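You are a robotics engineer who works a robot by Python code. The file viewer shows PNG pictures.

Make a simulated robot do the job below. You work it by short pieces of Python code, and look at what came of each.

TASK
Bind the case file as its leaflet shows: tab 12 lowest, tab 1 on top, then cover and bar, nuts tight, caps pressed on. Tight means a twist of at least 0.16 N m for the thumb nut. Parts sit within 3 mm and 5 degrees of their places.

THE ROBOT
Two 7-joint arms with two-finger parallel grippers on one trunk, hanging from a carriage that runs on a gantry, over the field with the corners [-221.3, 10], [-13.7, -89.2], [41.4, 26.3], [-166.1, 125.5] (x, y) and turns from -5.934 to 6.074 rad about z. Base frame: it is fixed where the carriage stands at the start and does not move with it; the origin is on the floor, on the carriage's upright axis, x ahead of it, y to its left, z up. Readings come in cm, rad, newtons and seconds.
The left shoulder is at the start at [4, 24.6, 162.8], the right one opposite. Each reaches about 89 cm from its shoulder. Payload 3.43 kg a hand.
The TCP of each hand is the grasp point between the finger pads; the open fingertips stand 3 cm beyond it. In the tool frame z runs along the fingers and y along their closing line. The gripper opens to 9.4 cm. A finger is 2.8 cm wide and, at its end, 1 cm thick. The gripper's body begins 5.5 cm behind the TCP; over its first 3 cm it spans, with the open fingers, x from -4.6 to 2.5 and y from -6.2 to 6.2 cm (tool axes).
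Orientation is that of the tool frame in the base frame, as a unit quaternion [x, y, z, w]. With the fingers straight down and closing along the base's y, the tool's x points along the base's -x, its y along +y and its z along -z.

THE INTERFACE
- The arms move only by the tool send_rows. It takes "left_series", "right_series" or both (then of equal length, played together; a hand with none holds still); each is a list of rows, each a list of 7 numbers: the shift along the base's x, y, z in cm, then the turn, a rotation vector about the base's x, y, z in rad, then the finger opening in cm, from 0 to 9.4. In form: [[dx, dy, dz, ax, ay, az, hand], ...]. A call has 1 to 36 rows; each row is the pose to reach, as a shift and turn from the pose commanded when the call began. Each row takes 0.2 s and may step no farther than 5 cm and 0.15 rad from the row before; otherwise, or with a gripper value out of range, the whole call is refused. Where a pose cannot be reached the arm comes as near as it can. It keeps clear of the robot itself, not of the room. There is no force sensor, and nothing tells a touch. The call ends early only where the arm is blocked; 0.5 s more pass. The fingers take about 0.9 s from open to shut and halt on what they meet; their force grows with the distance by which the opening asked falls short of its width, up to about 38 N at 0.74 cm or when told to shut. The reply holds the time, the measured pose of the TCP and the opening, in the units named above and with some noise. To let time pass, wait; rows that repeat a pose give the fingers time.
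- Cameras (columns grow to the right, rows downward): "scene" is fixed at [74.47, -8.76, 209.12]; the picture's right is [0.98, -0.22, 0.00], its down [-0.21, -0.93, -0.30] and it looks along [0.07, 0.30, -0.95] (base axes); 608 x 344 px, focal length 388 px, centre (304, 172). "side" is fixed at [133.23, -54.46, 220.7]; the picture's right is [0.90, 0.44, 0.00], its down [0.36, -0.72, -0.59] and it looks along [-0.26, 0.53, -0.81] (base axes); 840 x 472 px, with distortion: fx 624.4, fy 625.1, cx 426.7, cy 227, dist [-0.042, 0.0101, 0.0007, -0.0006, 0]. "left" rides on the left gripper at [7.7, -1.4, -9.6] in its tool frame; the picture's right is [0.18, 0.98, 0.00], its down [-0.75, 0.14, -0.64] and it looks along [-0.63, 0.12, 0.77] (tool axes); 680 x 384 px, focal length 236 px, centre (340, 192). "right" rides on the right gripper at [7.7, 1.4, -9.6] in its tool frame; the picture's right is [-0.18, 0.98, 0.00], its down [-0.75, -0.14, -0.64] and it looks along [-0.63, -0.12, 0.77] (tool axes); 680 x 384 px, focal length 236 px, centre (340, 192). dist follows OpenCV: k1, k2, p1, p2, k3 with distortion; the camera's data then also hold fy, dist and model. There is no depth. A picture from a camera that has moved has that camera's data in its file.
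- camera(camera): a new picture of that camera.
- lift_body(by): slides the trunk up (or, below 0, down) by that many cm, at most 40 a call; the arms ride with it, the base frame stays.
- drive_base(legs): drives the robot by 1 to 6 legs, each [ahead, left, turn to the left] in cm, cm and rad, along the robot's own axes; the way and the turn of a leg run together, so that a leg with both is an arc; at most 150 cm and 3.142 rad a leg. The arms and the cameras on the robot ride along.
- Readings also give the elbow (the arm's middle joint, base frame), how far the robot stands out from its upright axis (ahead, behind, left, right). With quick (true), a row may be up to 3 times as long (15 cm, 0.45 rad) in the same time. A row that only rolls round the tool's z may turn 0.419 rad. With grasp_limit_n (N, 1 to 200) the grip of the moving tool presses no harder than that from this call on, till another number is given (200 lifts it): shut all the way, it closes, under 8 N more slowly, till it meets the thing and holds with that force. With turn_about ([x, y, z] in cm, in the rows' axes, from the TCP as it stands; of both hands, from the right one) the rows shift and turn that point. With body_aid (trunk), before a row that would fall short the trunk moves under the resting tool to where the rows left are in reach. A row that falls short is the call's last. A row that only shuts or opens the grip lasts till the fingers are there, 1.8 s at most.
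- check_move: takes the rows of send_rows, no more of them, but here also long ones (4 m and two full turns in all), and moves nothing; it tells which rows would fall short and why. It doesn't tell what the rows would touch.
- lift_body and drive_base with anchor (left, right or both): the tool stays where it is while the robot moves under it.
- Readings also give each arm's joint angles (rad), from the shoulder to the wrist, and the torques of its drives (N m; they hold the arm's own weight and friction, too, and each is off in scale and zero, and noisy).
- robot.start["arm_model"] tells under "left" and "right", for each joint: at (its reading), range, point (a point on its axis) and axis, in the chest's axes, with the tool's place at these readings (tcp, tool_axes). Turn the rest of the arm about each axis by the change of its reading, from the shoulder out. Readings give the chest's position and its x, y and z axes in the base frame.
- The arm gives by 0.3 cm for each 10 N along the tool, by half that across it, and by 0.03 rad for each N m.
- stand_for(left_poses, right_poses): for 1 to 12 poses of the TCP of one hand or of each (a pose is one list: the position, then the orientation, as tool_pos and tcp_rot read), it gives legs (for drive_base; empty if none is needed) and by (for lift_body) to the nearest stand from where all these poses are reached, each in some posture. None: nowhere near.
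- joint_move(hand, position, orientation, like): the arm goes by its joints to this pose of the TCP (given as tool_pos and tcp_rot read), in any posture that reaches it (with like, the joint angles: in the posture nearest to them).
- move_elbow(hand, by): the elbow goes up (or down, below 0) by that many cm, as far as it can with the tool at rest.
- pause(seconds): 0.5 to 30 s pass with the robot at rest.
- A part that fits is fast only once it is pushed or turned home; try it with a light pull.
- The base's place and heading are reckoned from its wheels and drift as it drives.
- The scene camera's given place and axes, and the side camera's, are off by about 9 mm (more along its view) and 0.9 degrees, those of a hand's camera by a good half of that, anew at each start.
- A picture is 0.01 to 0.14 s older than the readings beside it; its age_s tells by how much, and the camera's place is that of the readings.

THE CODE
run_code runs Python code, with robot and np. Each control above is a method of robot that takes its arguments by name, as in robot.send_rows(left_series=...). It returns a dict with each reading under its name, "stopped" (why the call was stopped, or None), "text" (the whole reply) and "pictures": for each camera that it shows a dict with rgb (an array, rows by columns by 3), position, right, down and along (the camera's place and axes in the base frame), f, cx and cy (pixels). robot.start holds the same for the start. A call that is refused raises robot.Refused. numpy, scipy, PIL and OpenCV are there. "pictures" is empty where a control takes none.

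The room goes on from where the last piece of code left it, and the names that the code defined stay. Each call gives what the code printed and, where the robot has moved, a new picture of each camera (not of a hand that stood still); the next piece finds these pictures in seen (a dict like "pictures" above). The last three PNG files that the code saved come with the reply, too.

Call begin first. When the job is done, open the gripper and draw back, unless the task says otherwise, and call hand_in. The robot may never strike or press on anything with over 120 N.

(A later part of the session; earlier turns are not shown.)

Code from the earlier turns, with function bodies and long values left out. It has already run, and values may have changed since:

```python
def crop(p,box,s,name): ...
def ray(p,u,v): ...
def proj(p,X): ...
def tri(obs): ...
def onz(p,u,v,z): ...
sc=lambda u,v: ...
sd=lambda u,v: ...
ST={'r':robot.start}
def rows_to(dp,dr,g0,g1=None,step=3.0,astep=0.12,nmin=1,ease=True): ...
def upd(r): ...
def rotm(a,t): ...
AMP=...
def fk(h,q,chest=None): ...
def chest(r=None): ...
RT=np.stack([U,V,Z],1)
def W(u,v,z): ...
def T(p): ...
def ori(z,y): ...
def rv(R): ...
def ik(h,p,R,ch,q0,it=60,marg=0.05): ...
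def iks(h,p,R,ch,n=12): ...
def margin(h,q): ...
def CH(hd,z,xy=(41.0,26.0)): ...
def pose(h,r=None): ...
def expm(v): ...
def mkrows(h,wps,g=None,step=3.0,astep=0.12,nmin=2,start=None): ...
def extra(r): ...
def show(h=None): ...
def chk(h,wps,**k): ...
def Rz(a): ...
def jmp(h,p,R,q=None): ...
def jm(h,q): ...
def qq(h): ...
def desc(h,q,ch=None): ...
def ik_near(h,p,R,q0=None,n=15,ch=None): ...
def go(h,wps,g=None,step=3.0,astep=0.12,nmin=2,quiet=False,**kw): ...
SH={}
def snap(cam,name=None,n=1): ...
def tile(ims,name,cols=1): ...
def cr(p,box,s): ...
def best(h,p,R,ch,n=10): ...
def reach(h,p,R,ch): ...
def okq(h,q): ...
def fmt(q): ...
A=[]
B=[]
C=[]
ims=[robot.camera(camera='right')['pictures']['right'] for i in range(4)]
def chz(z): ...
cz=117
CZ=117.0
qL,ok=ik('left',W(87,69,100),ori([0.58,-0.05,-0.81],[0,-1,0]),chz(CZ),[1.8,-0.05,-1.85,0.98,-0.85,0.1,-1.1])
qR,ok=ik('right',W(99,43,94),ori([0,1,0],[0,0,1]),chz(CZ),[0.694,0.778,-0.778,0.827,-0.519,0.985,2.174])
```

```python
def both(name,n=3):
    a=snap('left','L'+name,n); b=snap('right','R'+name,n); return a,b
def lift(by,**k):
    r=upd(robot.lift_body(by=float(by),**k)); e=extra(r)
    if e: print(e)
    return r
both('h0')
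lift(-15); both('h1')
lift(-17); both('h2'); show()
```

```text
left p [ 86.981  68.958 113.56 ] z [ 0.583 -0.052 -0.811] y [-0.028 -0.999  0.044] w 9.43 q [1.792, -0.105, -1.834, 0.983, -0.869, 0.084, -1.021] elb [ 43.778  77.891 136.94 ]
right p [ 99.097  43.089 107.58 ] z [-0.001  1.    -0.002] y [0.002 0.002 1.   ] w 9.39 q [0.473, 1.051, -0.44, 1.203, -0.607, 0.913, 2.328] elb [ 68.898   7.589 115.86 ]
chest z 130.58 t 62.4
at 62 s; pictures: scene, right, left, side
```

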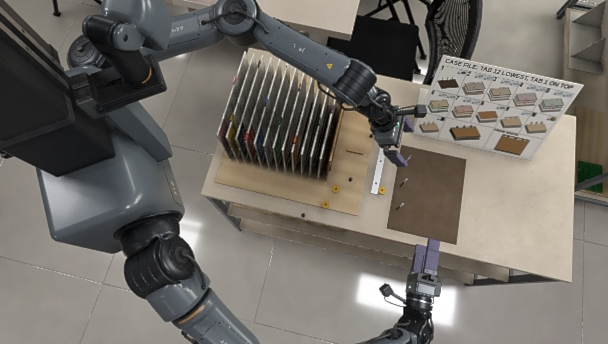

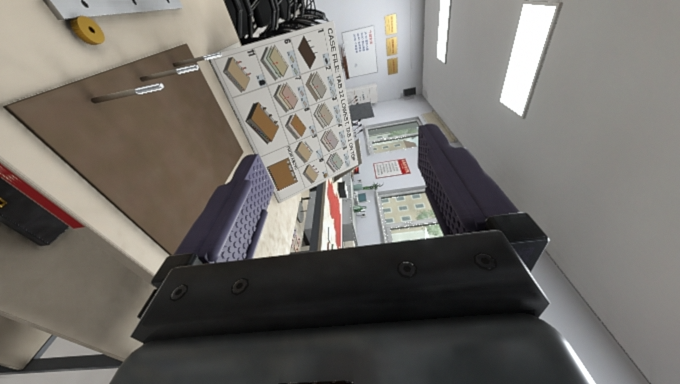

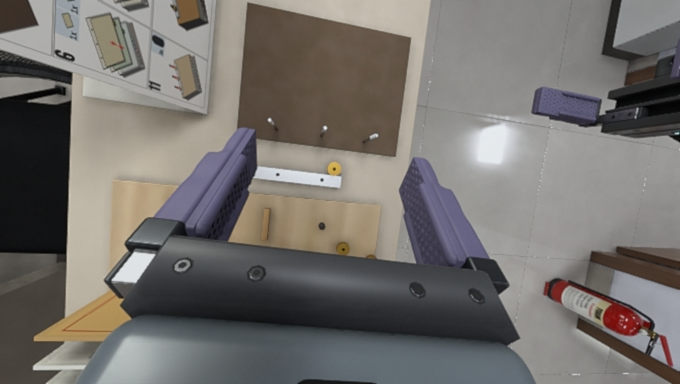

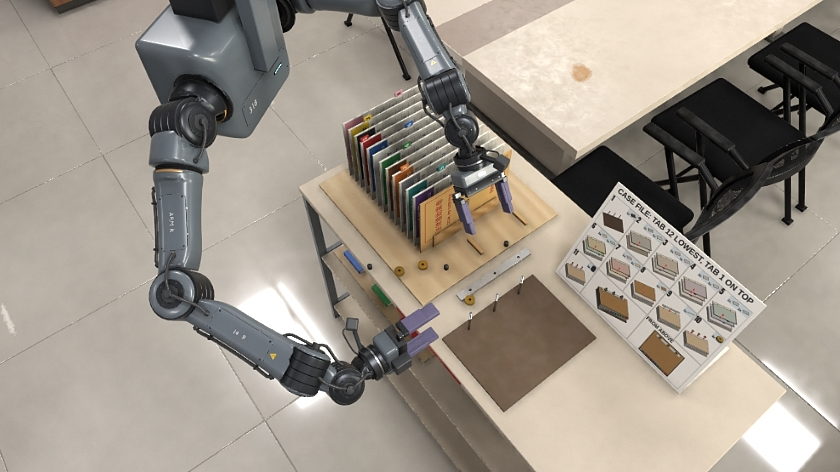

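```python
X,e=tri([(SH['Lh2'],375,137),(SH['Rh2'],163,87)]);print('tip0',T(X),e)
X,e=tri([(SH['Lh2'],364,140),(SH['Rh2'],93,100)]);print('foot0',T(X),e)
X,e=tri([(SH['Lh2'],334,168),(SH['Rh2'],88,29)]);print('nut',T(X),e)
X,e=tri([(SH['Lh2'],394,155),(SH['Rh2'],4,106)]);print('corner',T(X),e)
lift(-7); both('h3'); show()
cr(SH['Rh3'],(60,0,400,200),4).save('a.png'); cr(SH['Lh3'],(220,60,440,230),5).save('b.png')
```

```text
tip0 [94.959 60.436 88.42 ] [0.42, 0.42]
foot0 [95.145 60.217 80.026] [0.03, 0.03]
nut [89.011 65.468 80.492] [0.01, 0.01]
corner [93.187 53.468 79.365] [0.02, 0.02]
left p [ 86.847  68.936 106.72 ] z [ 0.583 -0.052 -0.811] y [-0.028 -0.999  0.044] w 9.43 q [1.792, -0.103, -1.833, 0.984, -0.871, 0.082, -1.023] elb [ 43.779  77.913 129.98 ]
right p [ 99.084  43.071 100.75 ] z [ 0.001  1.    -0.002] y [0.001 0.002 1.   ] w 9.39 q [0.471, 1.049, -0.435, 1.203, -0.613, 0.909, 2.327] elb [ 69.005   7.463 108.98 ]
chest z 123.5 t 64.8
at 65 s; pictures: scene, right, left, side, a.png, b.png
```

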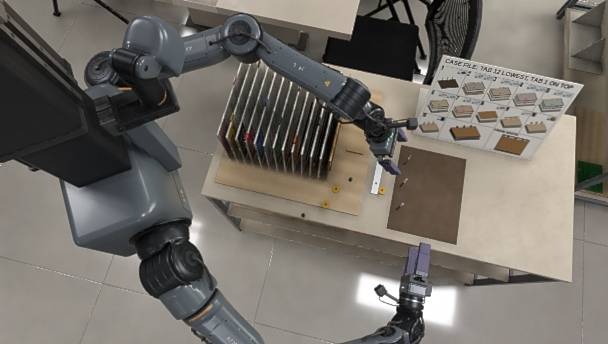

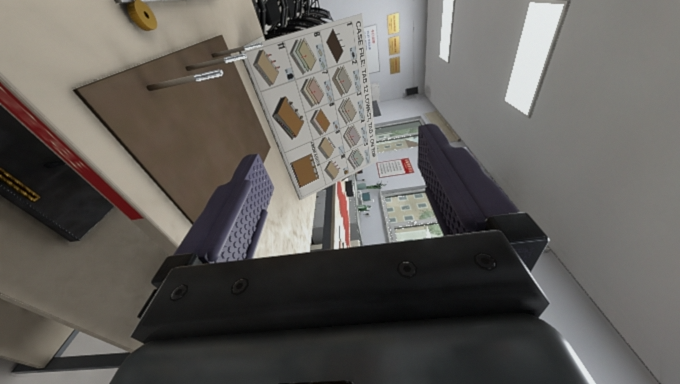

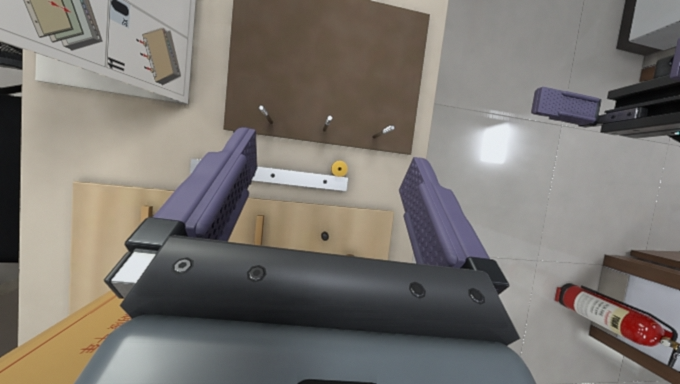

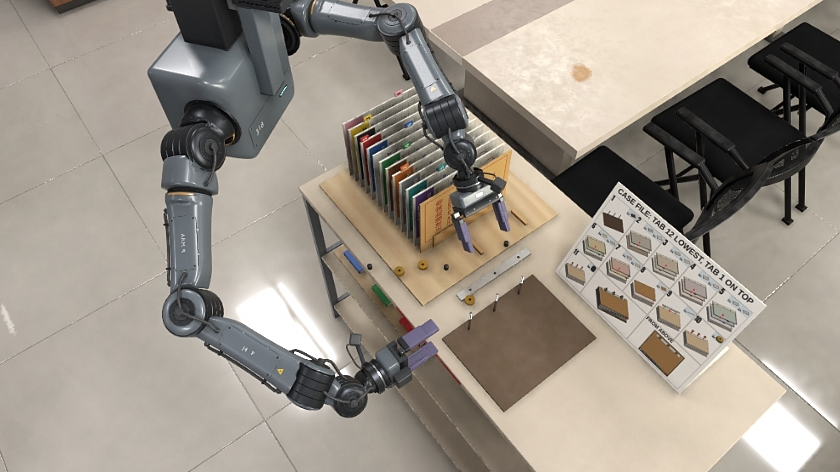

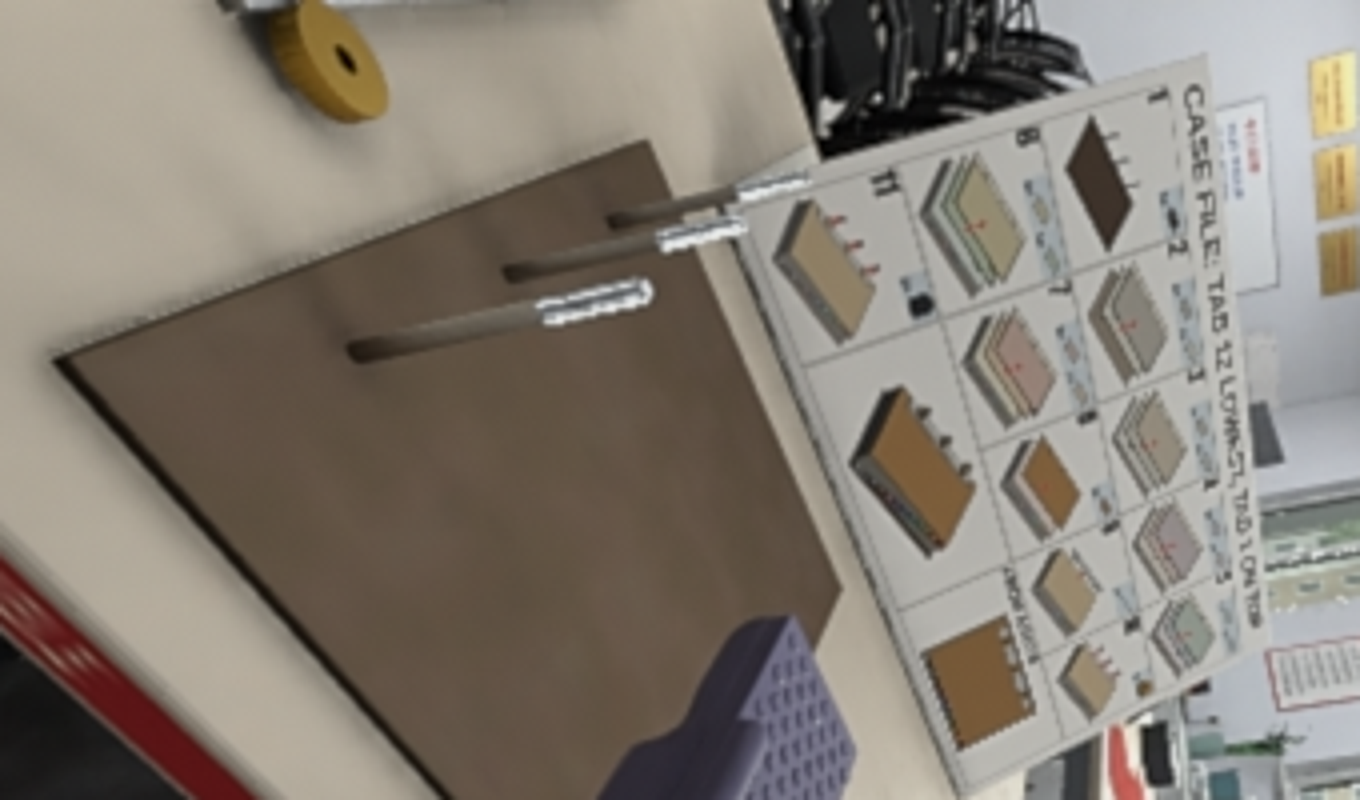

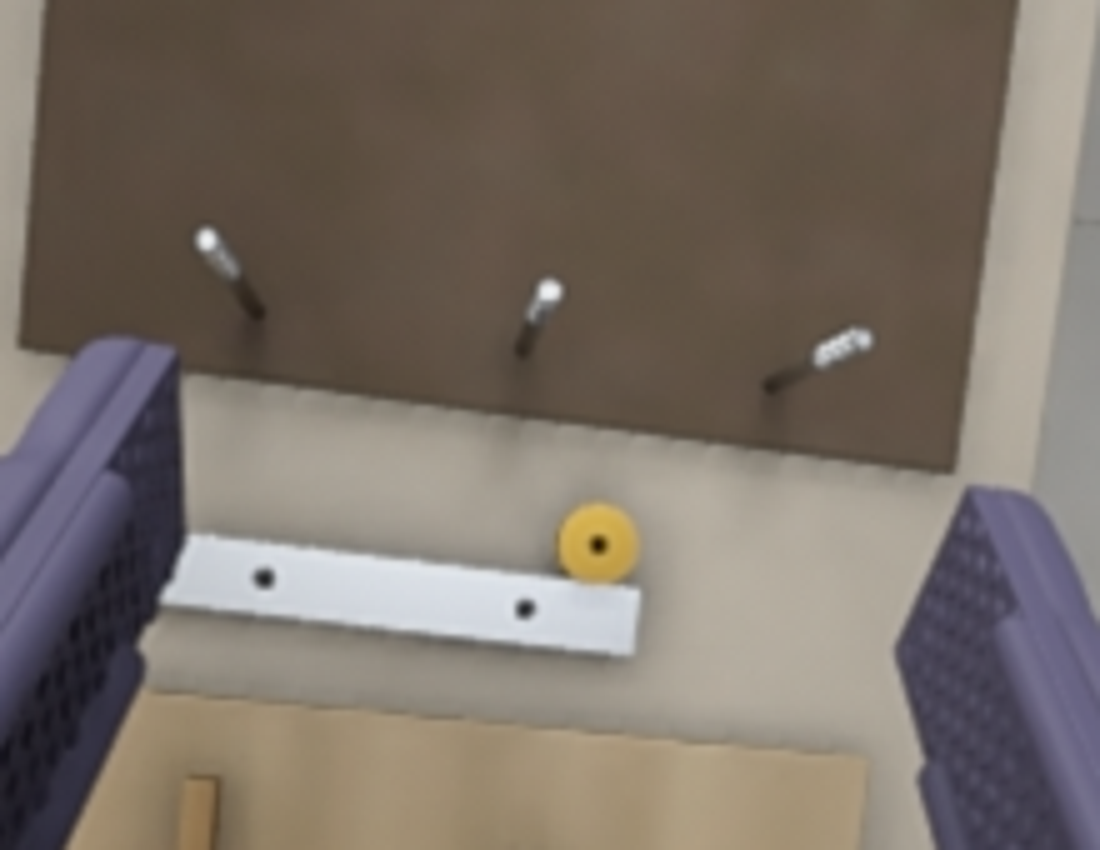

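```python
BOX={'table':([29,50,0],[158,114,80.0]),'small':([62,50,0],[91,86,82]),'rack':([34,63.5,0],[72.5,95.5,103.3]),'posts':([94,59.5,0],[96,78,89]),
 'lf1':([95,87,0],[138,104,88]),'lf2':([95,92,0],[138,104,97]),'lf3':([95,97,0],[138,105,107])}
def boxd(P_,b):
    lo,hi=np.array(b[0]),np.array(b[1]); return np.linalg.norm(np.maximum(np.maximum(lo-P_,P_-hi),0),axis=1)
def hand_sph(h,p,R,w=9.4):
    S=[]
    cy=1.4 if h=='right' else -1.4
    for s in (-1,1):
        for z in (2.2,0,-2.5,-4.5):
            for x in (-.6,.6): S.append([x,s*(w/2+(0.5 if z>0 else 1)),z,0.9 if z>0 else 1.2])
    for y in (-4.2,0,4.2):
        for x in (-2.6,0.5):
            for z in (-7.5,-10): S.append([x,y,z,2.3])
    S.append([8.5,cy,-10.5,3.0]); S.append([0,0,-14,4.5])
    S=np.array(S); return np.c_[p+S[:,:3]@R.T,S[:,3]]
def arm_sph(h,q,ch=None,w=9.4):
    p,R,ps,_=fk(h,q,ch or chest()); S=[]
    for t in np.linspace(0,1,6): S.append([*(ps[1]+(ps[3]-ps[1])*t),7])
    for t in np.linspace(0.15,1,6): S.append([*(ps[3]+(ps[5]-ps[3])*t),6])
    return np.r_[np.array(S),hand_sph(h,p,R,w)]
def clear(h,q,ch=None,w=9.4,skip=(),other=True):
    S=arm_sph(h,q,ch,w); Pp=T(S[:,:3]); out={k:(boxd(Pp,b)-S[:,3]).min() for k,b in BOX.items() if k not in skip}
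    if other:
        o='left' if h=='right' else 'right'; O=arm_sph(o,qq(o),ch,ST['r'][o+'_width'])
        out['other']=(np.linalg.norm(S[:,None,:3]-O[None,:,:3],axis=2)-S[:,None,3]-O[None,:,3]).min()
    k=min(out,key=out.get); return round(float(out[k]),1),k
def pathclear(h,qa,qb,n=10,**k):
    return min(clear(h,qa+(qb-qa)*t,**k) for t in np.linspace(0,1,n))
print(clear('left',qq('left'),chz(116)),clear('right',qq('right'),chz(116)))
lift(116-ST['r']['chest position'][2]); both('h4'); show()
def camof(h,p,R):
    s=1 if h=='right' else -1
    return dict(position=p+R@[7.7,1.4*s,-9.6],right=R@[-.183*s,.983,0],down=R@[-.753,-.14*s,-.643],along=R@[-.632,-.118*s,.766],f=236.5,cx=340,cy=192)
def vis(h,p,R,X):
    c=camof(h,p,R); uv=np.atleast_2d(proj(c,X)); z=(np.atleast_2d(X)-c['position'])@c['along']
    return ((z>0)&(uv[:,0]>10)&(uv[:,0]<670)&(uv[:,1]>5)&((uv[:,1]<120)|((uv[:,1]<230)&((uv[:,0]<150)|(uv[:,0]>540)|((uv[:,0]>275)&(uv[:,0]<400))))))
TG=np.array([W(95,60,88),W(95,77,88),W(93,53,80),W(116,83,80),W(89,65,80),W(100,92,86),W(110,95,95),W(120,92,86),W(100,100,100),W(86,75,80)])
def calposes(h,n,qc,sig,seed):
    rg=np.random.default_rng(seed); out=[]; qa=qq(h); m=AMP[h]['rng']; tries=0
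    while len(out)<n and tries<6000:
        tries+=1
        q=np.clip(qc+rg.normal(size=7)*sig,m[:,0]+.15,m[:,1]-.15)
        if not okq(h,q) or q[1]<-0.13: continue
        p,R,_,_=fk(h,q,chest())
        if vis(h,p,R,TG).sum()<7: continue
        if clear(h,q)[0]<4 or pathclear(h,qa,q)[0]<3: continue
        out.append(q); qa=q
    return out
QR0=qq('right'); QL0=qq('left')
CP=calposes('right',14,QR0+[0.15,0.05,0,0,0,0,0],np.array([.25,.2,.4,.25,.4,.35,.8]),1)
for q in CP: desc('right',q)
```

```text
(4.6, 'rack') (8.3, 'table')
left p [86.874 68.994 99.03 ] z [ 0.585 -0.051 -0.809] y [-0.028 -0.999  0.043] w 9.43 q [1.794, -0.103, -1.836, 0.984, -0.869, 0.086, -1.019] elb [ 43.718  78.196 122.82 ]
right p [99.065 42.973 93.05 ] z [ 0.002  1.    -0.003] y [-0.001  0.003  1.   ] w 9.39 q [0.471, 1.051, -0.436, 1.204, -0.609, 0.909, 2.33] elb [ 68.913   7.785 101.32 ]
chest z 115.95 t 67.3
right [ 0.603  0.912 -0.475  1.228 -0.595  0.732  2.805] p [99.006 51.874 95.57 ] z [0.023 0.999 0.029] x [-0.902  0.008  0.432] elb [70.449 12.228 99.513] wr [98.576 32.887 95.001]
right [ 0.842  1.237 -0.692  1.204 -0.431  1.073  2.852] p [102.289  39.863 109.561] z [-0.053  0.996  0.078] x [-0.989 -0.063  0.137] elb [ 70.987   5.834 109.096] wr [103.303  20.948 108.071]
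right [ 0.308  1.219 -0.772  1.077 -0.748  1.095  2.006] p [89.166 27.729 74.561] z [-0.162  0.922 -0.352] x [-0.984 -0.124  0.128] elb [ 66.809   3.088 103.549] wr [92.255 10.209 81.234]
right [ 0.69   1.066 -0.774  1.124 -0.989  0.911  1.431] p [92.718 42.914 85.267] z [-0.246  0.93  -0.274] x [-0.801 -0.354 -0.484] elb [ 71.006   9.3   103.262] wr [97.402 25.247 90.456]
right [ 0.473  1.076 -0.465  1.231 -0.621  0.97   0.993] p [97.123 42.998 93.443] z [-0.069  0.998  0.006] x [-0.237 -0.011 -0.971] elb [ 68.934   7.057 101.796] wr [98.451 24.045 93.324]
right [ 0.702  1.291 -0.556  1.563 -0.862  0.626  2.037] p [ 93.599  44.105 100.945] z [-0.074  0.92  -0.385] x [-0.87  -0.249 -0.426] elb [ 69.674   3.908 109.317] wr [ 95.025  26.625 108.256]
right [ 0.497  1.142 -0.191  1.223 -0.926  0.715  2.852] p [102.384  37.383 100.487] z [ 0.114  0.982 -0.153] x [-0.841  0.177  0.512] elb [ 69.219   5.507 104.543] wr [100.23   18.728 103.381]
right [ 0.201  0.994  0.097  0.865 -1.089  1.09   2.852] p [100.553  25.52   90.211] z [0.227 0.96  0.165] x [-0.538 -0.018  0.843] elb [65.627  5.319 98.705] wr [96.244  7.286 87.054]
right [ 0.586  1.112 -0.517  1.358 -0.485  0.787  2.852] p [ 98.877  46.861 100.118] z [ 0.009  1.    -0.013] x [-0.955  0.012  0.296] elb [ 70.019   7.179 103.81 ] wr [ 98.715  27.863 100.346]
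right [ 0.657  1.188 -0.79   1.202 -1.218  1.     2.829] p [88.002 36.772 86.014] z [-0.385  0.868 -0.313] x [-0.527  0.072  0.847] elb [ 70.085   6.108 105.64 ] wr [95.321 20.275 91.952]
right [ 0.321  1.323 -0.791  1.371 -0.374  1.     1.284] p [89.593 34.627 81.573] z [-0.161  0.944 -0.289] x [-0.477 -0.331 -0.815] elb [ 66.825   1.539 106.714] wr [92.662 16.696 87.056]
right [ 0.476  1.222 -0.329  0.892 -0.382  1.565  2.852] p [102.446  23.826 106.592] z [-0.08   0.938  0.337] x [-0.979 -0.138  0.151] elb [ 68.733   3.967 106.184] wr [103.977   6.007 100.178]
right [ 0.505  0.992  0.068  1.298 -1.241  0.61   2.852] p [ 97.675  40.507 104.425] z [-0.022  0.995 -0.093] x [-0.798  0.038  0.601] elb [ 69.521   8.345 101.384] wr [ 98.099  21.593 106.174]
right [ 0.415  1.006 -0.1    0.518 -1.036  1.271  2.702] p [104.771  20.104  89.593] z [0.392 0.884 0.255] x [-0.623  0.051  0.78 ] elb [ 68.427   7.555 100.362] wr [97.327  3.313 84.729]
at 67 s; pictures: scene, right, left, side
```

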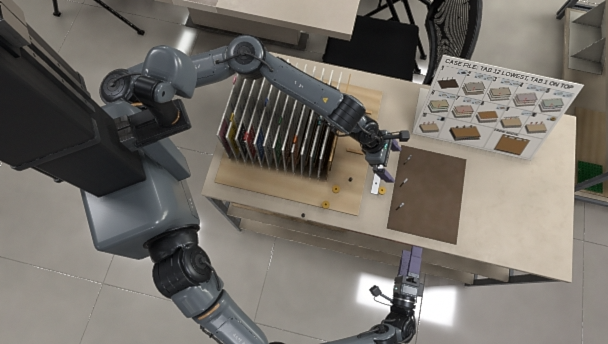

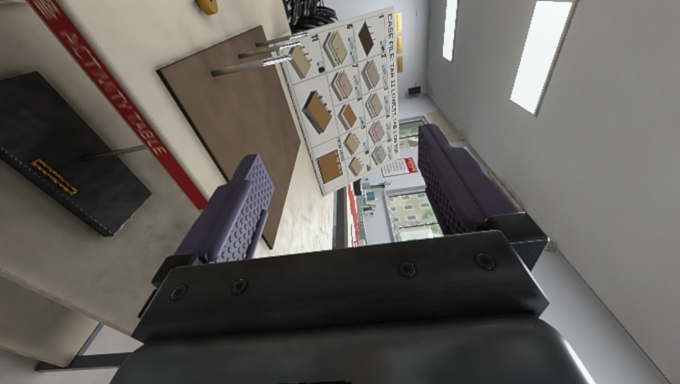

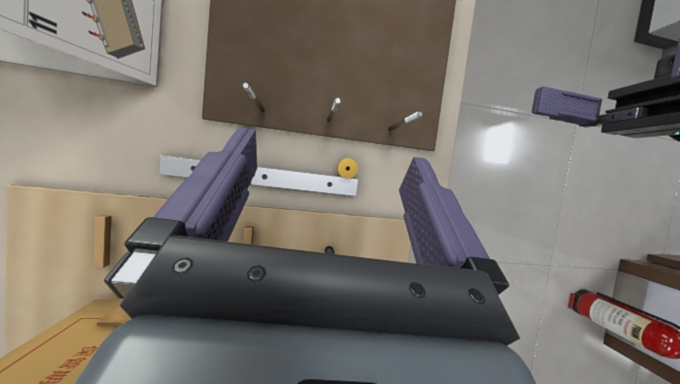

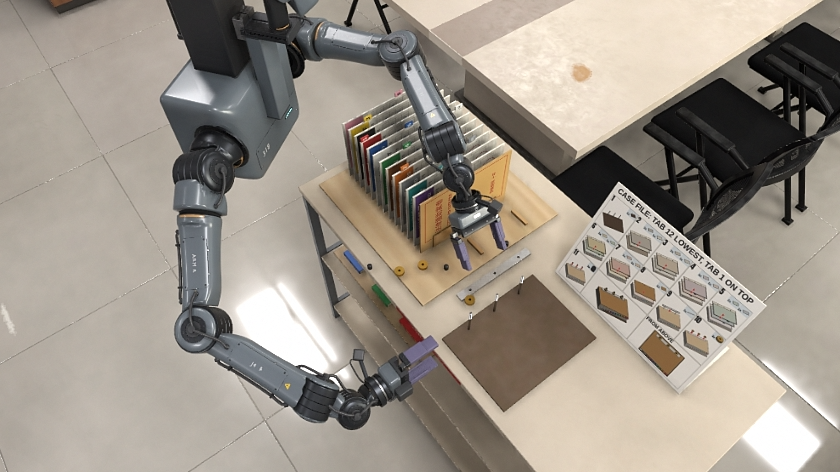

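```python
def lookposes(h,n,seed,tg,qref,dist=(14,28),elev=(25,80),az=(0,360),minvis=3,maxd=1.6,TGv=None,q2min=-0.13):
    rg=np.random.default_rng(seed); out=[]; qa=qq(h); m=AMP[h]['rng']; tries=0
    while len(out)<n and tries<900:
        tries+=1
        e=np.radians(rg.uniform(*elev));a=np.radians(rg.uniform(*az));d=rg.uniform(*dist)
        dirv=RT@np.array([np.cos(e)*np.cos(a),np.cos(e)*np.sin(a),-np.sin(e)])
        c=tg+rg.normal(size=3)*2-d*dirv
        # tool axis ~15 deg off the view ray
        x=rg.normal(size=3);x-=dirv*(x@dirv);x/=np.linalg.norm(x)
        an=np.radians(rg.uniform(8,28));z=dirv*np.cos(an)+x*np.sin(an);x=x*np.cos(an)-dirv*np.sin(an)
        R=np.stack([x,np.cross(z,x),z],1);p=c-R@[7.7,1.4*(1 if h=='right' else -1),-9.6]
        if reach(h,p,R,chest())>69: continue
        q,ok=ik(h,p,R,chest(),qref,40,marg=.12)
        if not ok or not okq(h,q) or q[1]<q2min or np.abs(q-qa)[:6].max()>maxd: continue
        if vis(h,p,R,TG if TGv is None else TGv).sum()<minvis: continue
        if clear(h,q)[0]<3.5 or pathclear(h,qa,q)[0]<3: continue
        out.append(q); qa=q
    print('tries',tries)
    return out
CPL=lookposes('left',12,2,W(97,72,83),QL0,dist=(20,36),elev=(35,85),az=(-40,70),minvis=5)
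for q in CPL: desc('left',q)
```

```text
tries 900
left [ 1.844  0.023 -1.818  1.126 -0.801  0.124 -1.142] p [ 85.559  70.233 102.478] z [ 0.623 -0.13  -0.772] x [ 0.761 -0.131  0.636] elb [ 41.331  81.487 124.375] wr [ 73.732  72.722 117.138]
left [ 1.785  0.022 -1.795  1.012 -0.698  0.098 -1.106] p [ 88.884  73.01  103.194] z [ 0.712 -0.131 -0.69 ] x [0.698 0.02  0.716] elb [ 41.7    81.7   122.493] wr [ 75.368  75.514 116.311]
left [ 1.874 -0.091 -2.205  0.666 -0.43   1.001 -2.229] p [ 85.698  75.141 104.448] z [ 0.41  -0.479 -0.776] x [-0.045 -0.861  0.507] elb [ 43.054  78.588 124.2  ] wr [ 77.93   84.252 119.201]
left [ 1.873 -0.07  -2.003  0.825 -0.705  0.506 -1.636] p [ 87.503  74.531 103.052] z [ 0.557 -0.222 -0.801] x [ 0.609 -0.546  0.575] elb [ 42.774  78.859 124.683] wr [ 76.936  78.768 118.264]
left [ 1.906 -0.006 -2.282  0.76  -0.397  0.83  -2.375] p [ 85.39   81.997 103.213] z [ 0.507 -0.32  -0.801] x [-0.093 -0.944  0.317] elb [ 41.352  81.072 125.146] wr [ 75.778  88.078 118.433]
at 67 s; pictures: none, as the robot has not moved
```

```python
for i,q in enumerate(CPL):
    try: jm('left',q); snap('left',f'Lc{i}',3)
    except robot.Refused as e: print(e)
show('left')
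q,ok=ik('left',W(76,84,112),ori([0.8,-0.1,-0.55],[0,-1,0]),chest(),qq('left')); desc('left',q); print(ok,pathclear('left',qq('left'),q))
if ok and pathclear('left',qq('left'),q)[0]>3: jm('left',q)
CPR=lookposes('right',16,3,W(98,68,86),QR0,dist=(17,36),elev=(0,85),az=(20,130),minvis=5,maxd=2.2)
for q in CPR: desc('right',q)
```

```text
left p [ 85.289  82.068 103.23 ] z [ 0.506 -0.319 -0.802] y [-0.858 -0.086 -0.507] w 9.43 q [1.923, -0.003, -2.335, 0.787, -0.316, 0.833, -2.306] elb [ 41.124  81.043 125.62 ]
chest z 115.95 t 77.2
left [ 1.938  0.591 -1.767  1.605 -0.636 -0.002 -1.13 ] p [ 75.995  83.999 112.001] z [ 0.82  -0.102 -0.563] x [0.566 0.    0.824] elb [ 26.37   93.462 126.088] wr [ 60.421  85.96  122.707]
True (0.8, 'rack')
tries 163
right [-0.078  1.134 -0.278  2.208 -0.018 -0.527  1.5  ] p [85.641 49.369 93.103] z [ 0.613  0.736 -0.288] x [-0.478  0.055 -0.877] elb [ 62.8     0.966 100.654] wr [74.002 35.38  98.567]
right [ 1.608  0.764 -1.363  1.643 -1.338 -0.43   2.504] p [ 90.823  61.192 102.16 ] z [ 0.473  0.383 -0.794] x [-0.724 -0.345 -0.598] elb [ 77.128  23.061 117.592] wr [ 81.858  53.908 117.246]
right [ 0.694  0.983 -0.844  1.956 -0.208 -0.691  0.819] p [90.629 60.324 96.437] z [ 0.626  0.709 -0.324] x [ 0.142 -0.512 -0.847] elb [ 71.18   11.545 101.34 ] wr [ 78.74   46.844 102.596]
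right [ 1.858  0.581 -1.675  1.358 -1.313 -0.071  1.096] p [ 91.51   64.135 103.686] z [ 0.332  0.302 -0.894] x [ 0.353 -0.918 -0.179] elb [ 75.872  28.653 124.16 ] wr [ 85.205  58.408 120.67 ]
right [ 1.74   0.769 -1.675  1.108 -0.968  0.512  1.136] p [ 97.732  61.061 102.346] z [-0.039  0.682 -0.73 ] x [ 0.034 -0.729 -0.683] elb [ 76.902  22.771 120.103] wr [ 98.494  48.099 116.218]
right [ 1.966  0.177 -2.446  0.613 -1.079  0.91   0.709] p [ 98.668  63.967 103.944] z [ 0.07   0.23  -0.971] x [ 0.517 -0.84  -0.162] elb [ 71.183  40.16  126.732] wr [ 97.34   59.598 122.387]
right [ 1.745  0.368 -2.003  0.402 -1.278  0.927  2.779] p [99.696 59.485 99.044] z [-0.162  0.519 -0.839] x [-0.901  0.269  0.34 ] elb [ 74.791  35.899 120.338] wr [102.775  49.617 114.986]
right [ 1.892  0.764 -1.907  1.564 -0.912 -0.085  0.62 ] p [93.186 62.371 99.231] z [ 0.353  0.472 -0.808] x [ 0.754 -0.655 -0.053] elb [ 76.325  22.379 123.341] wr [ 86.483  53.408 114.585]
right [ 2.089  0.642 -2.34   1.162 -0.749  0.546  0.733] p [101.654  56.606 101.808] z [ 0.162  0.448 -0.879] x [ 0.623 -0.737 -0.26 ] elb [ 74.907  24.814 128.171] wr [ 98.575  48.105 118.519]
right [ 1.812  0.929 -1.939  1.254 -0.715  0.583  0.787] p [99.042 54.853 98.316] z [-0.02   0.702 -0.712] x [ 0.436 -0.635 -0.638] elb [ 76.173  17.143 120.266] wr [ 99.431  41.518 111.844]
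right [ 2.177  0.766 -2.08   1.453 -1.009  0.331  0.598] p [ 94.461  57.494 108.286] z [ 0.206  0.454 -0.867] x [ 0.756 -0.636 -0.153] elb [ 74.053  20.397 129.702] wr [ 90.546  48.876 124.76 ]
right [ 0.482  1.472 -0.98   2.139  0.15  -0.119 -0.364] p [84.487 49.029 93.92 ] z [ 0.371  0.893 -0.256] x [ 0.927 -0.373  0.045] elb [ 66.652  -0.047 111.492] wr [77.43  32.07  98.778]
right [ 1.121  0.911 -0.855  1.409 -1.231 -0.008  2.353] p [94.357 55.339 94.685] z [ 0.059  0.646 -0.761] x [-0.974 -0.129 -0.186] elb [ 75.368  16.627 107.974] wr [ 93.245  43.053 109.136]
right [ 0.838  1.    -0.815  2.21  -0.951 -1.088  1.182] p [84.567 55.174 98.069] z [ 0.722  0.503 -0.475] x [ 0.187 -0.803 -0.566] elb [ 72.687  12.196 104.004] wr [ 70.864  45.604 107.105]
right [ 1.193  0.348  1.347  0.25  -1.065 -1.708  2.733] p [102.835  52.588  92.504] z [-0.222  0.844 -0.489] x [0.289 0.535 0.794] elb [ 74.93   29.93  105.227] wr [107.032  36.546 101.781]
right [ 0.577  1.033 -0.439  2.212 -1.062 -0.887  2.494] p [86.251 51.129 98.06 ] z [ 0.652  0.531 -0.541] x [-0.691  0.122 -0.712] elb [ 70.171   8.879 102.001] wr [ 73.88   41.023 108.347]
at 77 s; pictures: scene, left, side
```

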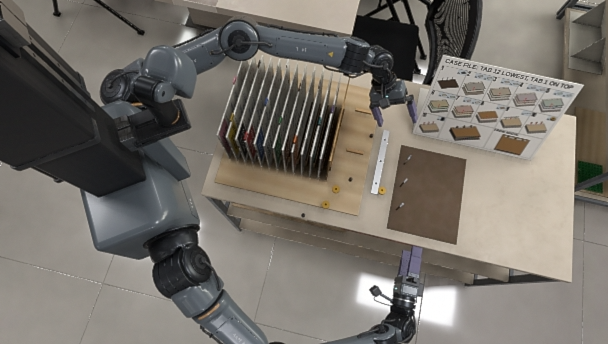

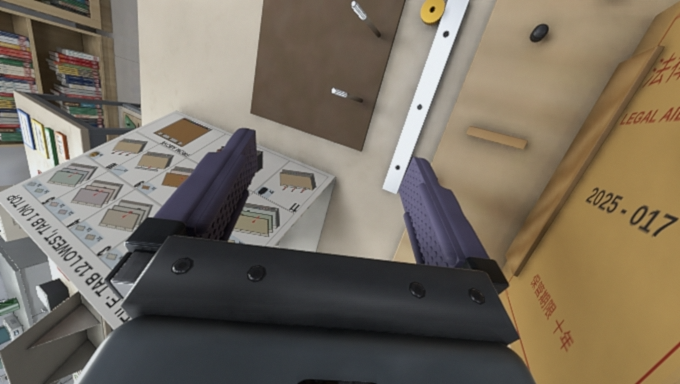

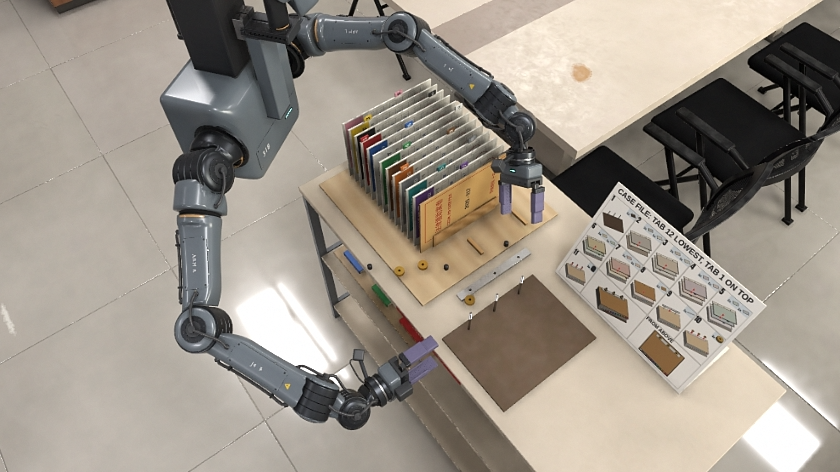

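```python
def jms(h,q,minc=2.5,**k):
    c=pathclear(h,qq(h),np.array(q),n=14,**k)
    if c[0]<minc: print('skip, clearance',c); return False
    try: jm(h,q); return True
    except robot.Refused as e: print(e); return False
for i in [0,2,13,15,12,1,3,4,5,8,7,9,10]:
    if jms('right',CPR[i]): snap('right',f'Rc{i}',3)
show('right')
ks=[k for k in SH if k.startswith('Rc')]; print(ks)
tile([SH[k]['rgb'] for k in ks[:6]],'a.png',2); tile([SH[k]['rgb'] for k in ks[6:]],'b.png',2)
```

```text
right p [ 94.488  57.439 109.25 ] z [ 0.204  0.459 -0.865] y [-0.618 -0.624 -0.478] w 9.39 q [2.142, 0.778, -2.018, 1.443, -1.047, 0.309, 0.571] elb [ 74.271  20.408 129.76 ]
chest z 116.94 t 107.7
['Rc0', 'Rc2', 'Rc13', 'Rc15', 'Rc12', 'Rc1', 'Rc3', 'Rc4', 'Rc5', 'Rc8', 'Rc7', 'Rc9', 'Rc10']
at 108 s; pictures: scene, right, side, a.png, b.png
```

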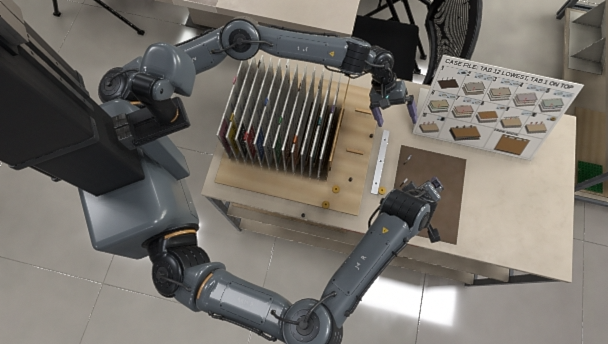

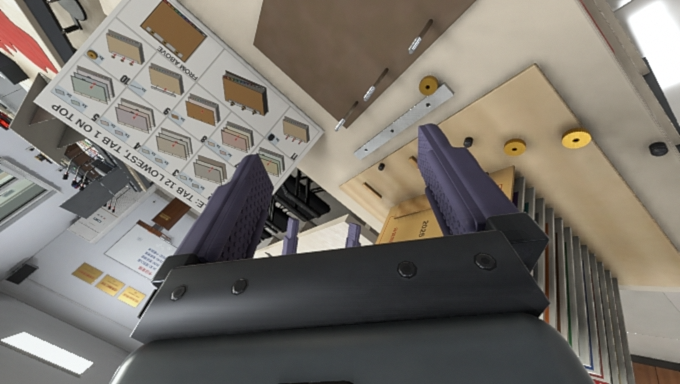

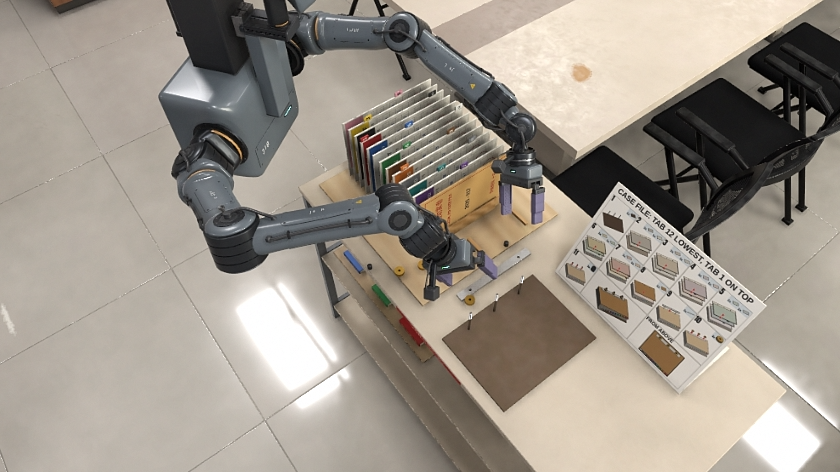

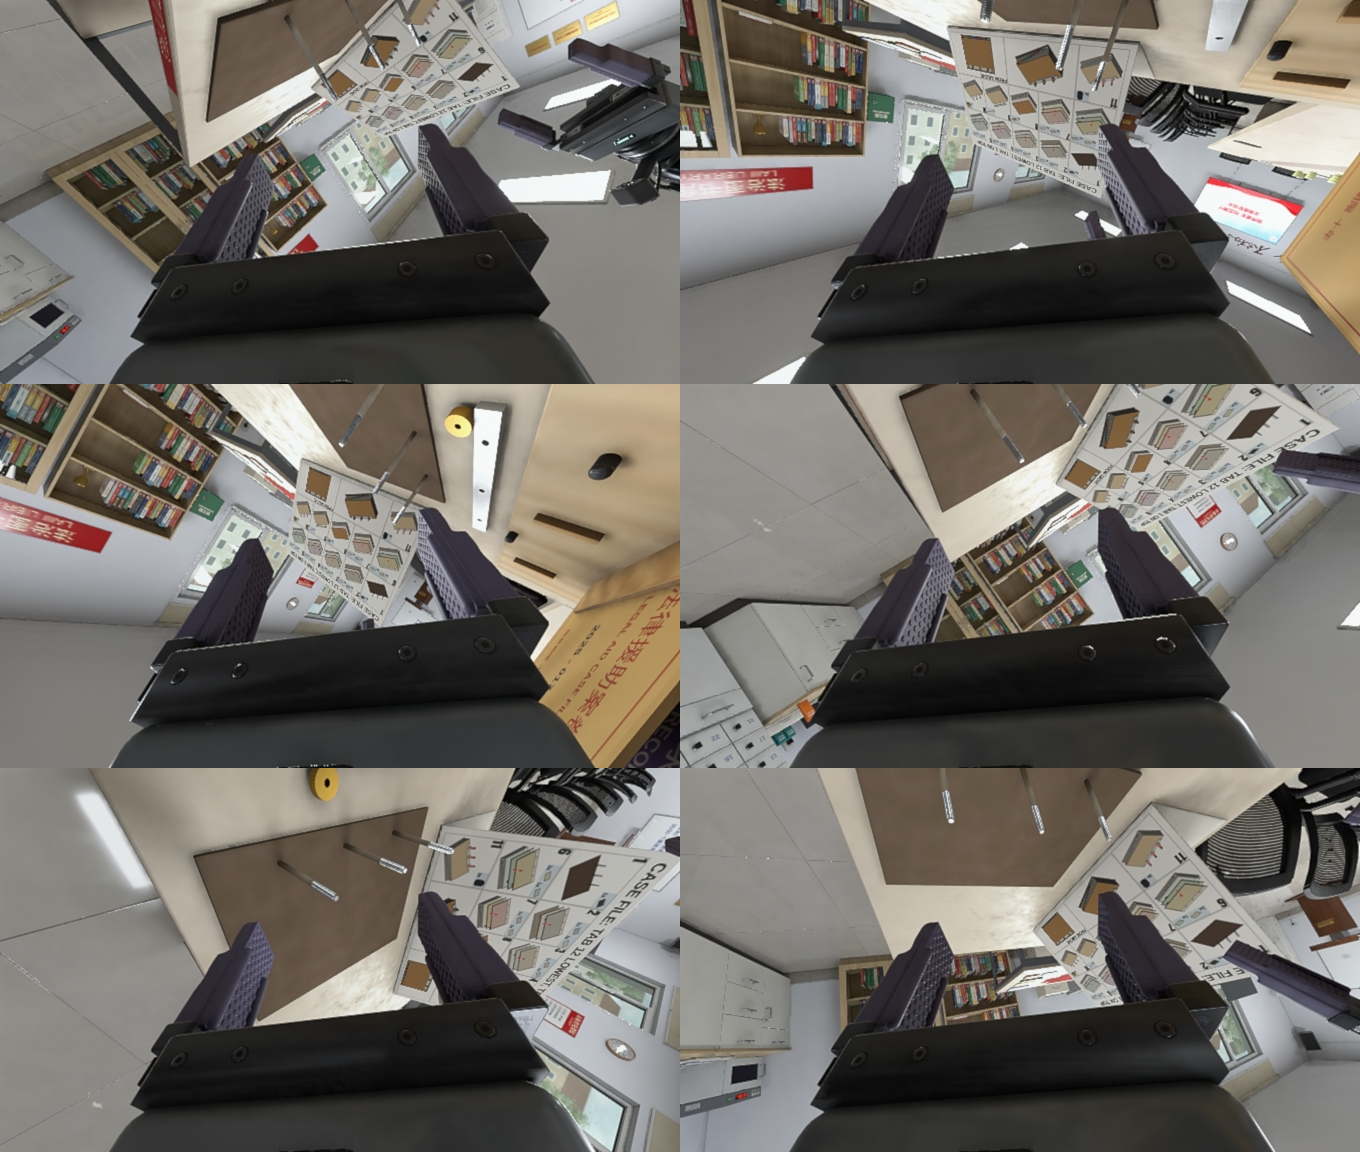

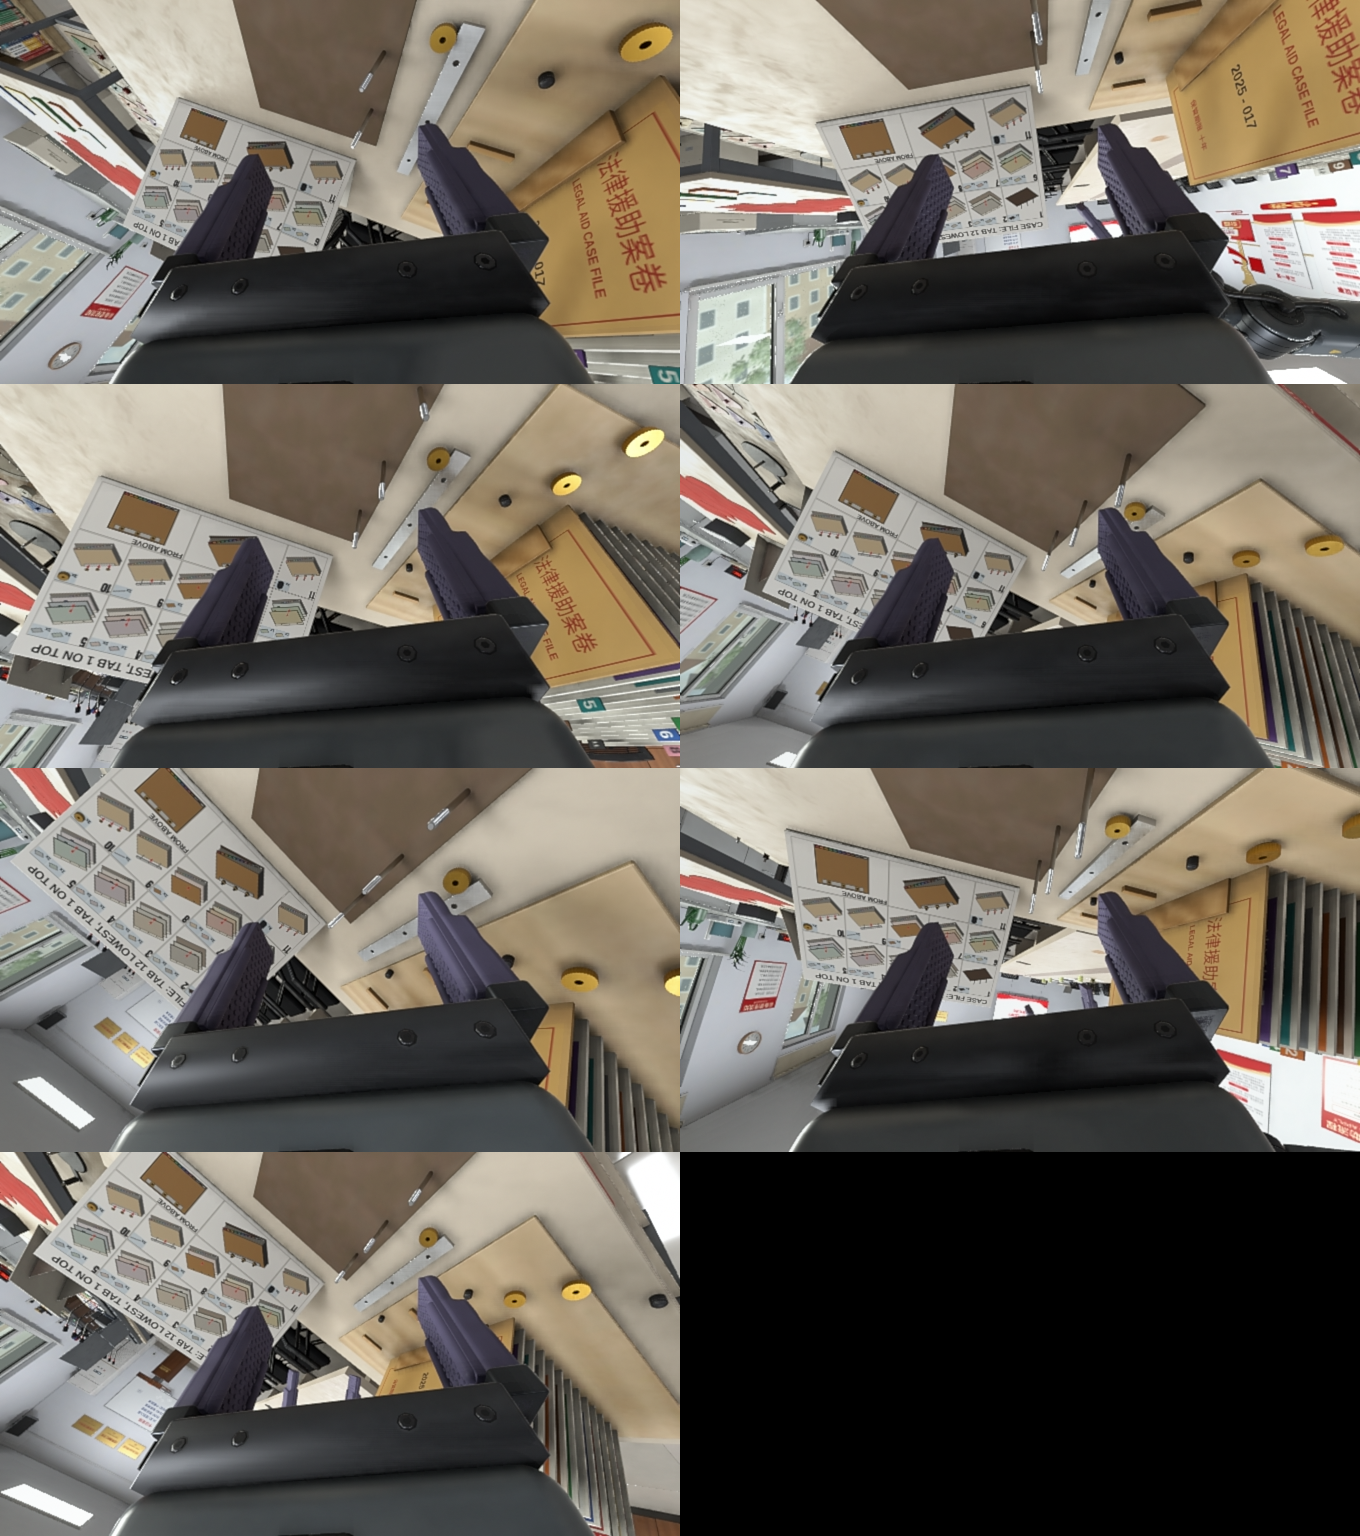

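```python
print(jms('right',QR0)); lift(30)
qref=np.array([1.5,0.4,-1.9,1.5,-1.0,0.0,-1.0])
TGr=np.array([W(u,v,101) for u in (36,52,69) for v in (66,79,92)])
CPL2=lookposes('left',16,5,W(56,79,100),qref,dist=(20,34),elev=(45,88),az=(0,360),minvis=4,maxd=1.5,TGv=TGr)
for q in CPL2: desc('left',q)
for i,q in enumerate(CPL2):
    if jms('left',q): snap('left',f'Ld{i}',3)
show()
ks=[k for k in SH if k.startswith('Ld')]; print(ks)
tile([SH[k]['rgb'] for k in ks[:8]],'a.png',2); tile([SH[k]['rgb'] for k in ks[8:]],'b.png',2)
```

```text
True
tries 78
left [ 1.717  0.601 -1.688  1.935 -1.345  0.086  2.034] p [ 55.045  77.366 122.462] z [ 0.124 -0.085 -0.989] x [-0.963  0.232 -0.141] elb [ 27.396  94.501 150.708] wr [ 52.688  78.977 141.246]
left [ 1.964  0.27  -2.051  1.937 -1.331  0.068 -1.809] p [ 54.269  77.5   120.612] z [-0.002  0.277 -0.961] x [ 0.371 -0.892 -0.258] elb [ 35.074  87.497 158.189] wr [ 54.325  72.244 138.87 ]
left [ 1.846  0.149 -2.031  1.758 -1.298  0.252  0.335] p [ 55.483  71.828 116.72 ] z [-0.156  0.108 -0.982] x [0.541 0.841 0.007] elb [ 38.849  85.17  154.601] wr [ 58.439  69.775 135.376]
left [ 1.827  0.489 -1.966  1.301 -1.346  0.584 -0.347] p [ 58.306  89.59  123.273] z [-0.027 -0.289 -0.957] x [ 0.484  0.834 -0.265] elb [ 30.199  92.592 153.505] wr [ 58.804  95.095 141.451]
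left [ 1.869 -0.122 -2.244  1.911 -1.337 -0.079 -1.104] p [ 52.703  72.733 112.468] z [ 0.005  0.517 -0.856] x [ 0.662 -0.643 -0.385] elb [ 43.641  77.77  154.671] wr [ 52.625  62.92  128.737]
left [ 1.681  0.479 -1.931  1.157 -1.282  0.711 -1.361] p [ 59.298  88.584 118.742] z [ 0.011 -0.479 -0.878] x [ 0.99   0.13  -0.059] elb [ 31.06   92.784 149.1  ] wr [ 59.085  97.703 135.41 ]
left [ 1.868  0.936 -1.95   2.073 -0.881  0.278 -2.223] p [ 51.648  79.413 123.337] z [ 0.31  -0.381 -0.871] x [ 0.273 -0.842  0.466] elb [ 15.892  97.101 152.199] wr [ 45.764  86.669 139.882]
left [ 2.086 -0.051 -2.284  1.772 -1.284  0.257  1.322] p [ 56.043  78.506 120.749] z [-0.137  0.47  -0.872] x [-0.299  0.82   0.488] elb [ 40.501  78.478 161.573] wr [ 58.639  69.582 137.32 ]
left [ 1.759  0.439 -2.128  1.689 -0.997  0.221 -2.145] p [ 56.335  79.945 111.586] z [ 0.008 -0.133 -0.991] x [ 0.384 -0.915  0.125] elb [ 31.843  92.078 151.049] wr [ 56.201  82.48  130.416]
left [ 1.96   0.928 -2.05   2.18  -0.976  0.037 -2.323] p [ 49.046  82.132 121.663] z [ 0.304 -0.129 -0.944] x [ 0.197 -0.961  0.194] elb [ 15.632  96.782 153.958] wr [ 43.278  84.591 139.599]
left [ 1.896  1.074 -2.016  2.227 -0.927 -0.026 -2.131] p [ 47.612  83.238 121.043] z [ 0.391 -0.146 -0.909] x [ 0.44  -0.838  0.324] elb [ 11.199  97.19  151.416] wr [ 40.192  86.033 138.31 ]
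left [ 1.706  0.343 -1.977  1.219 -1.209  0.657 -1.621] p [ 62.274  82.469 117.737] z [-0.048 -0.404 -0.914] x [ 0.95  -0.301  0.083] elb [ 34.779  90.142 149.948] wr [ 63.188  90.156 135.088]
left [ 1.819 -0.049 -2.143  1.421 -1.33   0.426 -0.631] p [ 59.803  72.843 115.269] z [-0.265  0.133 -0.955] x [ 0.947  0.221 -0.232] elb [ 42.82   79.969 153.383] wr [ 64.841  70.331 133.415]
left [ 1.507  0.707 -1.688  2.049 -1.346 -0.301  0.89 ] p [ 51.242  80.243 114.599] z [ 0.195  0.077 -0.978] x [-0.218  0.975  0.033] elb [ 24.16   95.91  144.591] wr [ 47.53   78.782 133.175]
left [ 1.78   0.33  -1.892  1.883 -1.342 -0.076  1.13 ] p [ 57.209  75.281 118.329] z [ 0.102  0.172 -0.98 ] x [-0.241  0.96   0.143] elb [ 34.873  89.6   152.64 ] wr [ 55.273  72.014 136.945]
left [ 1.539  1.253 -1.831  2.196 -0.664 -0.008 -1.28 ] p [ 47.907  82.803 117.94 ] z [ 0.565 -0.298 -0.77 ] x [0.825 0.165 0.541] elb [  5.787  96.643 145.504] wr [ 37.179  88.479 132.559]
left p [ 47.835  82.852 117.73 ] z [ 0.566 -0.296 -0.769] y [-0.034 -0.941  0.338] w 9.43 q [1.593, 1.246, -1.887, 2.199, -0.651, -0.007, -1.269] elb [  5.996  96.692 145.97 ]
right p [ 99.066  43.107 123.98 ] z [ 0.002  1.    -0.005] y [0.005 0.005 1.   ] w 9.39 q [0.476, 1.066, -0.45, 1.222, -0.578, 0.908, 2.367] elb [ 68.947   7.49  131.92 ]
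chest z 146.39 t 168.1
['Ld0', 'Ld1', 'Ld2', 'Ld3', 'Ld4', 'Ld5', 'Ld6', 'Ld7', 'Ld8', 'Ld9', 'Ld10', 'Ld11', 'Ld12', 'Ld13', 'Ld14', 'Ld15']
at 168 s; pictures: scene, right, left, side, a.png, b.png
```

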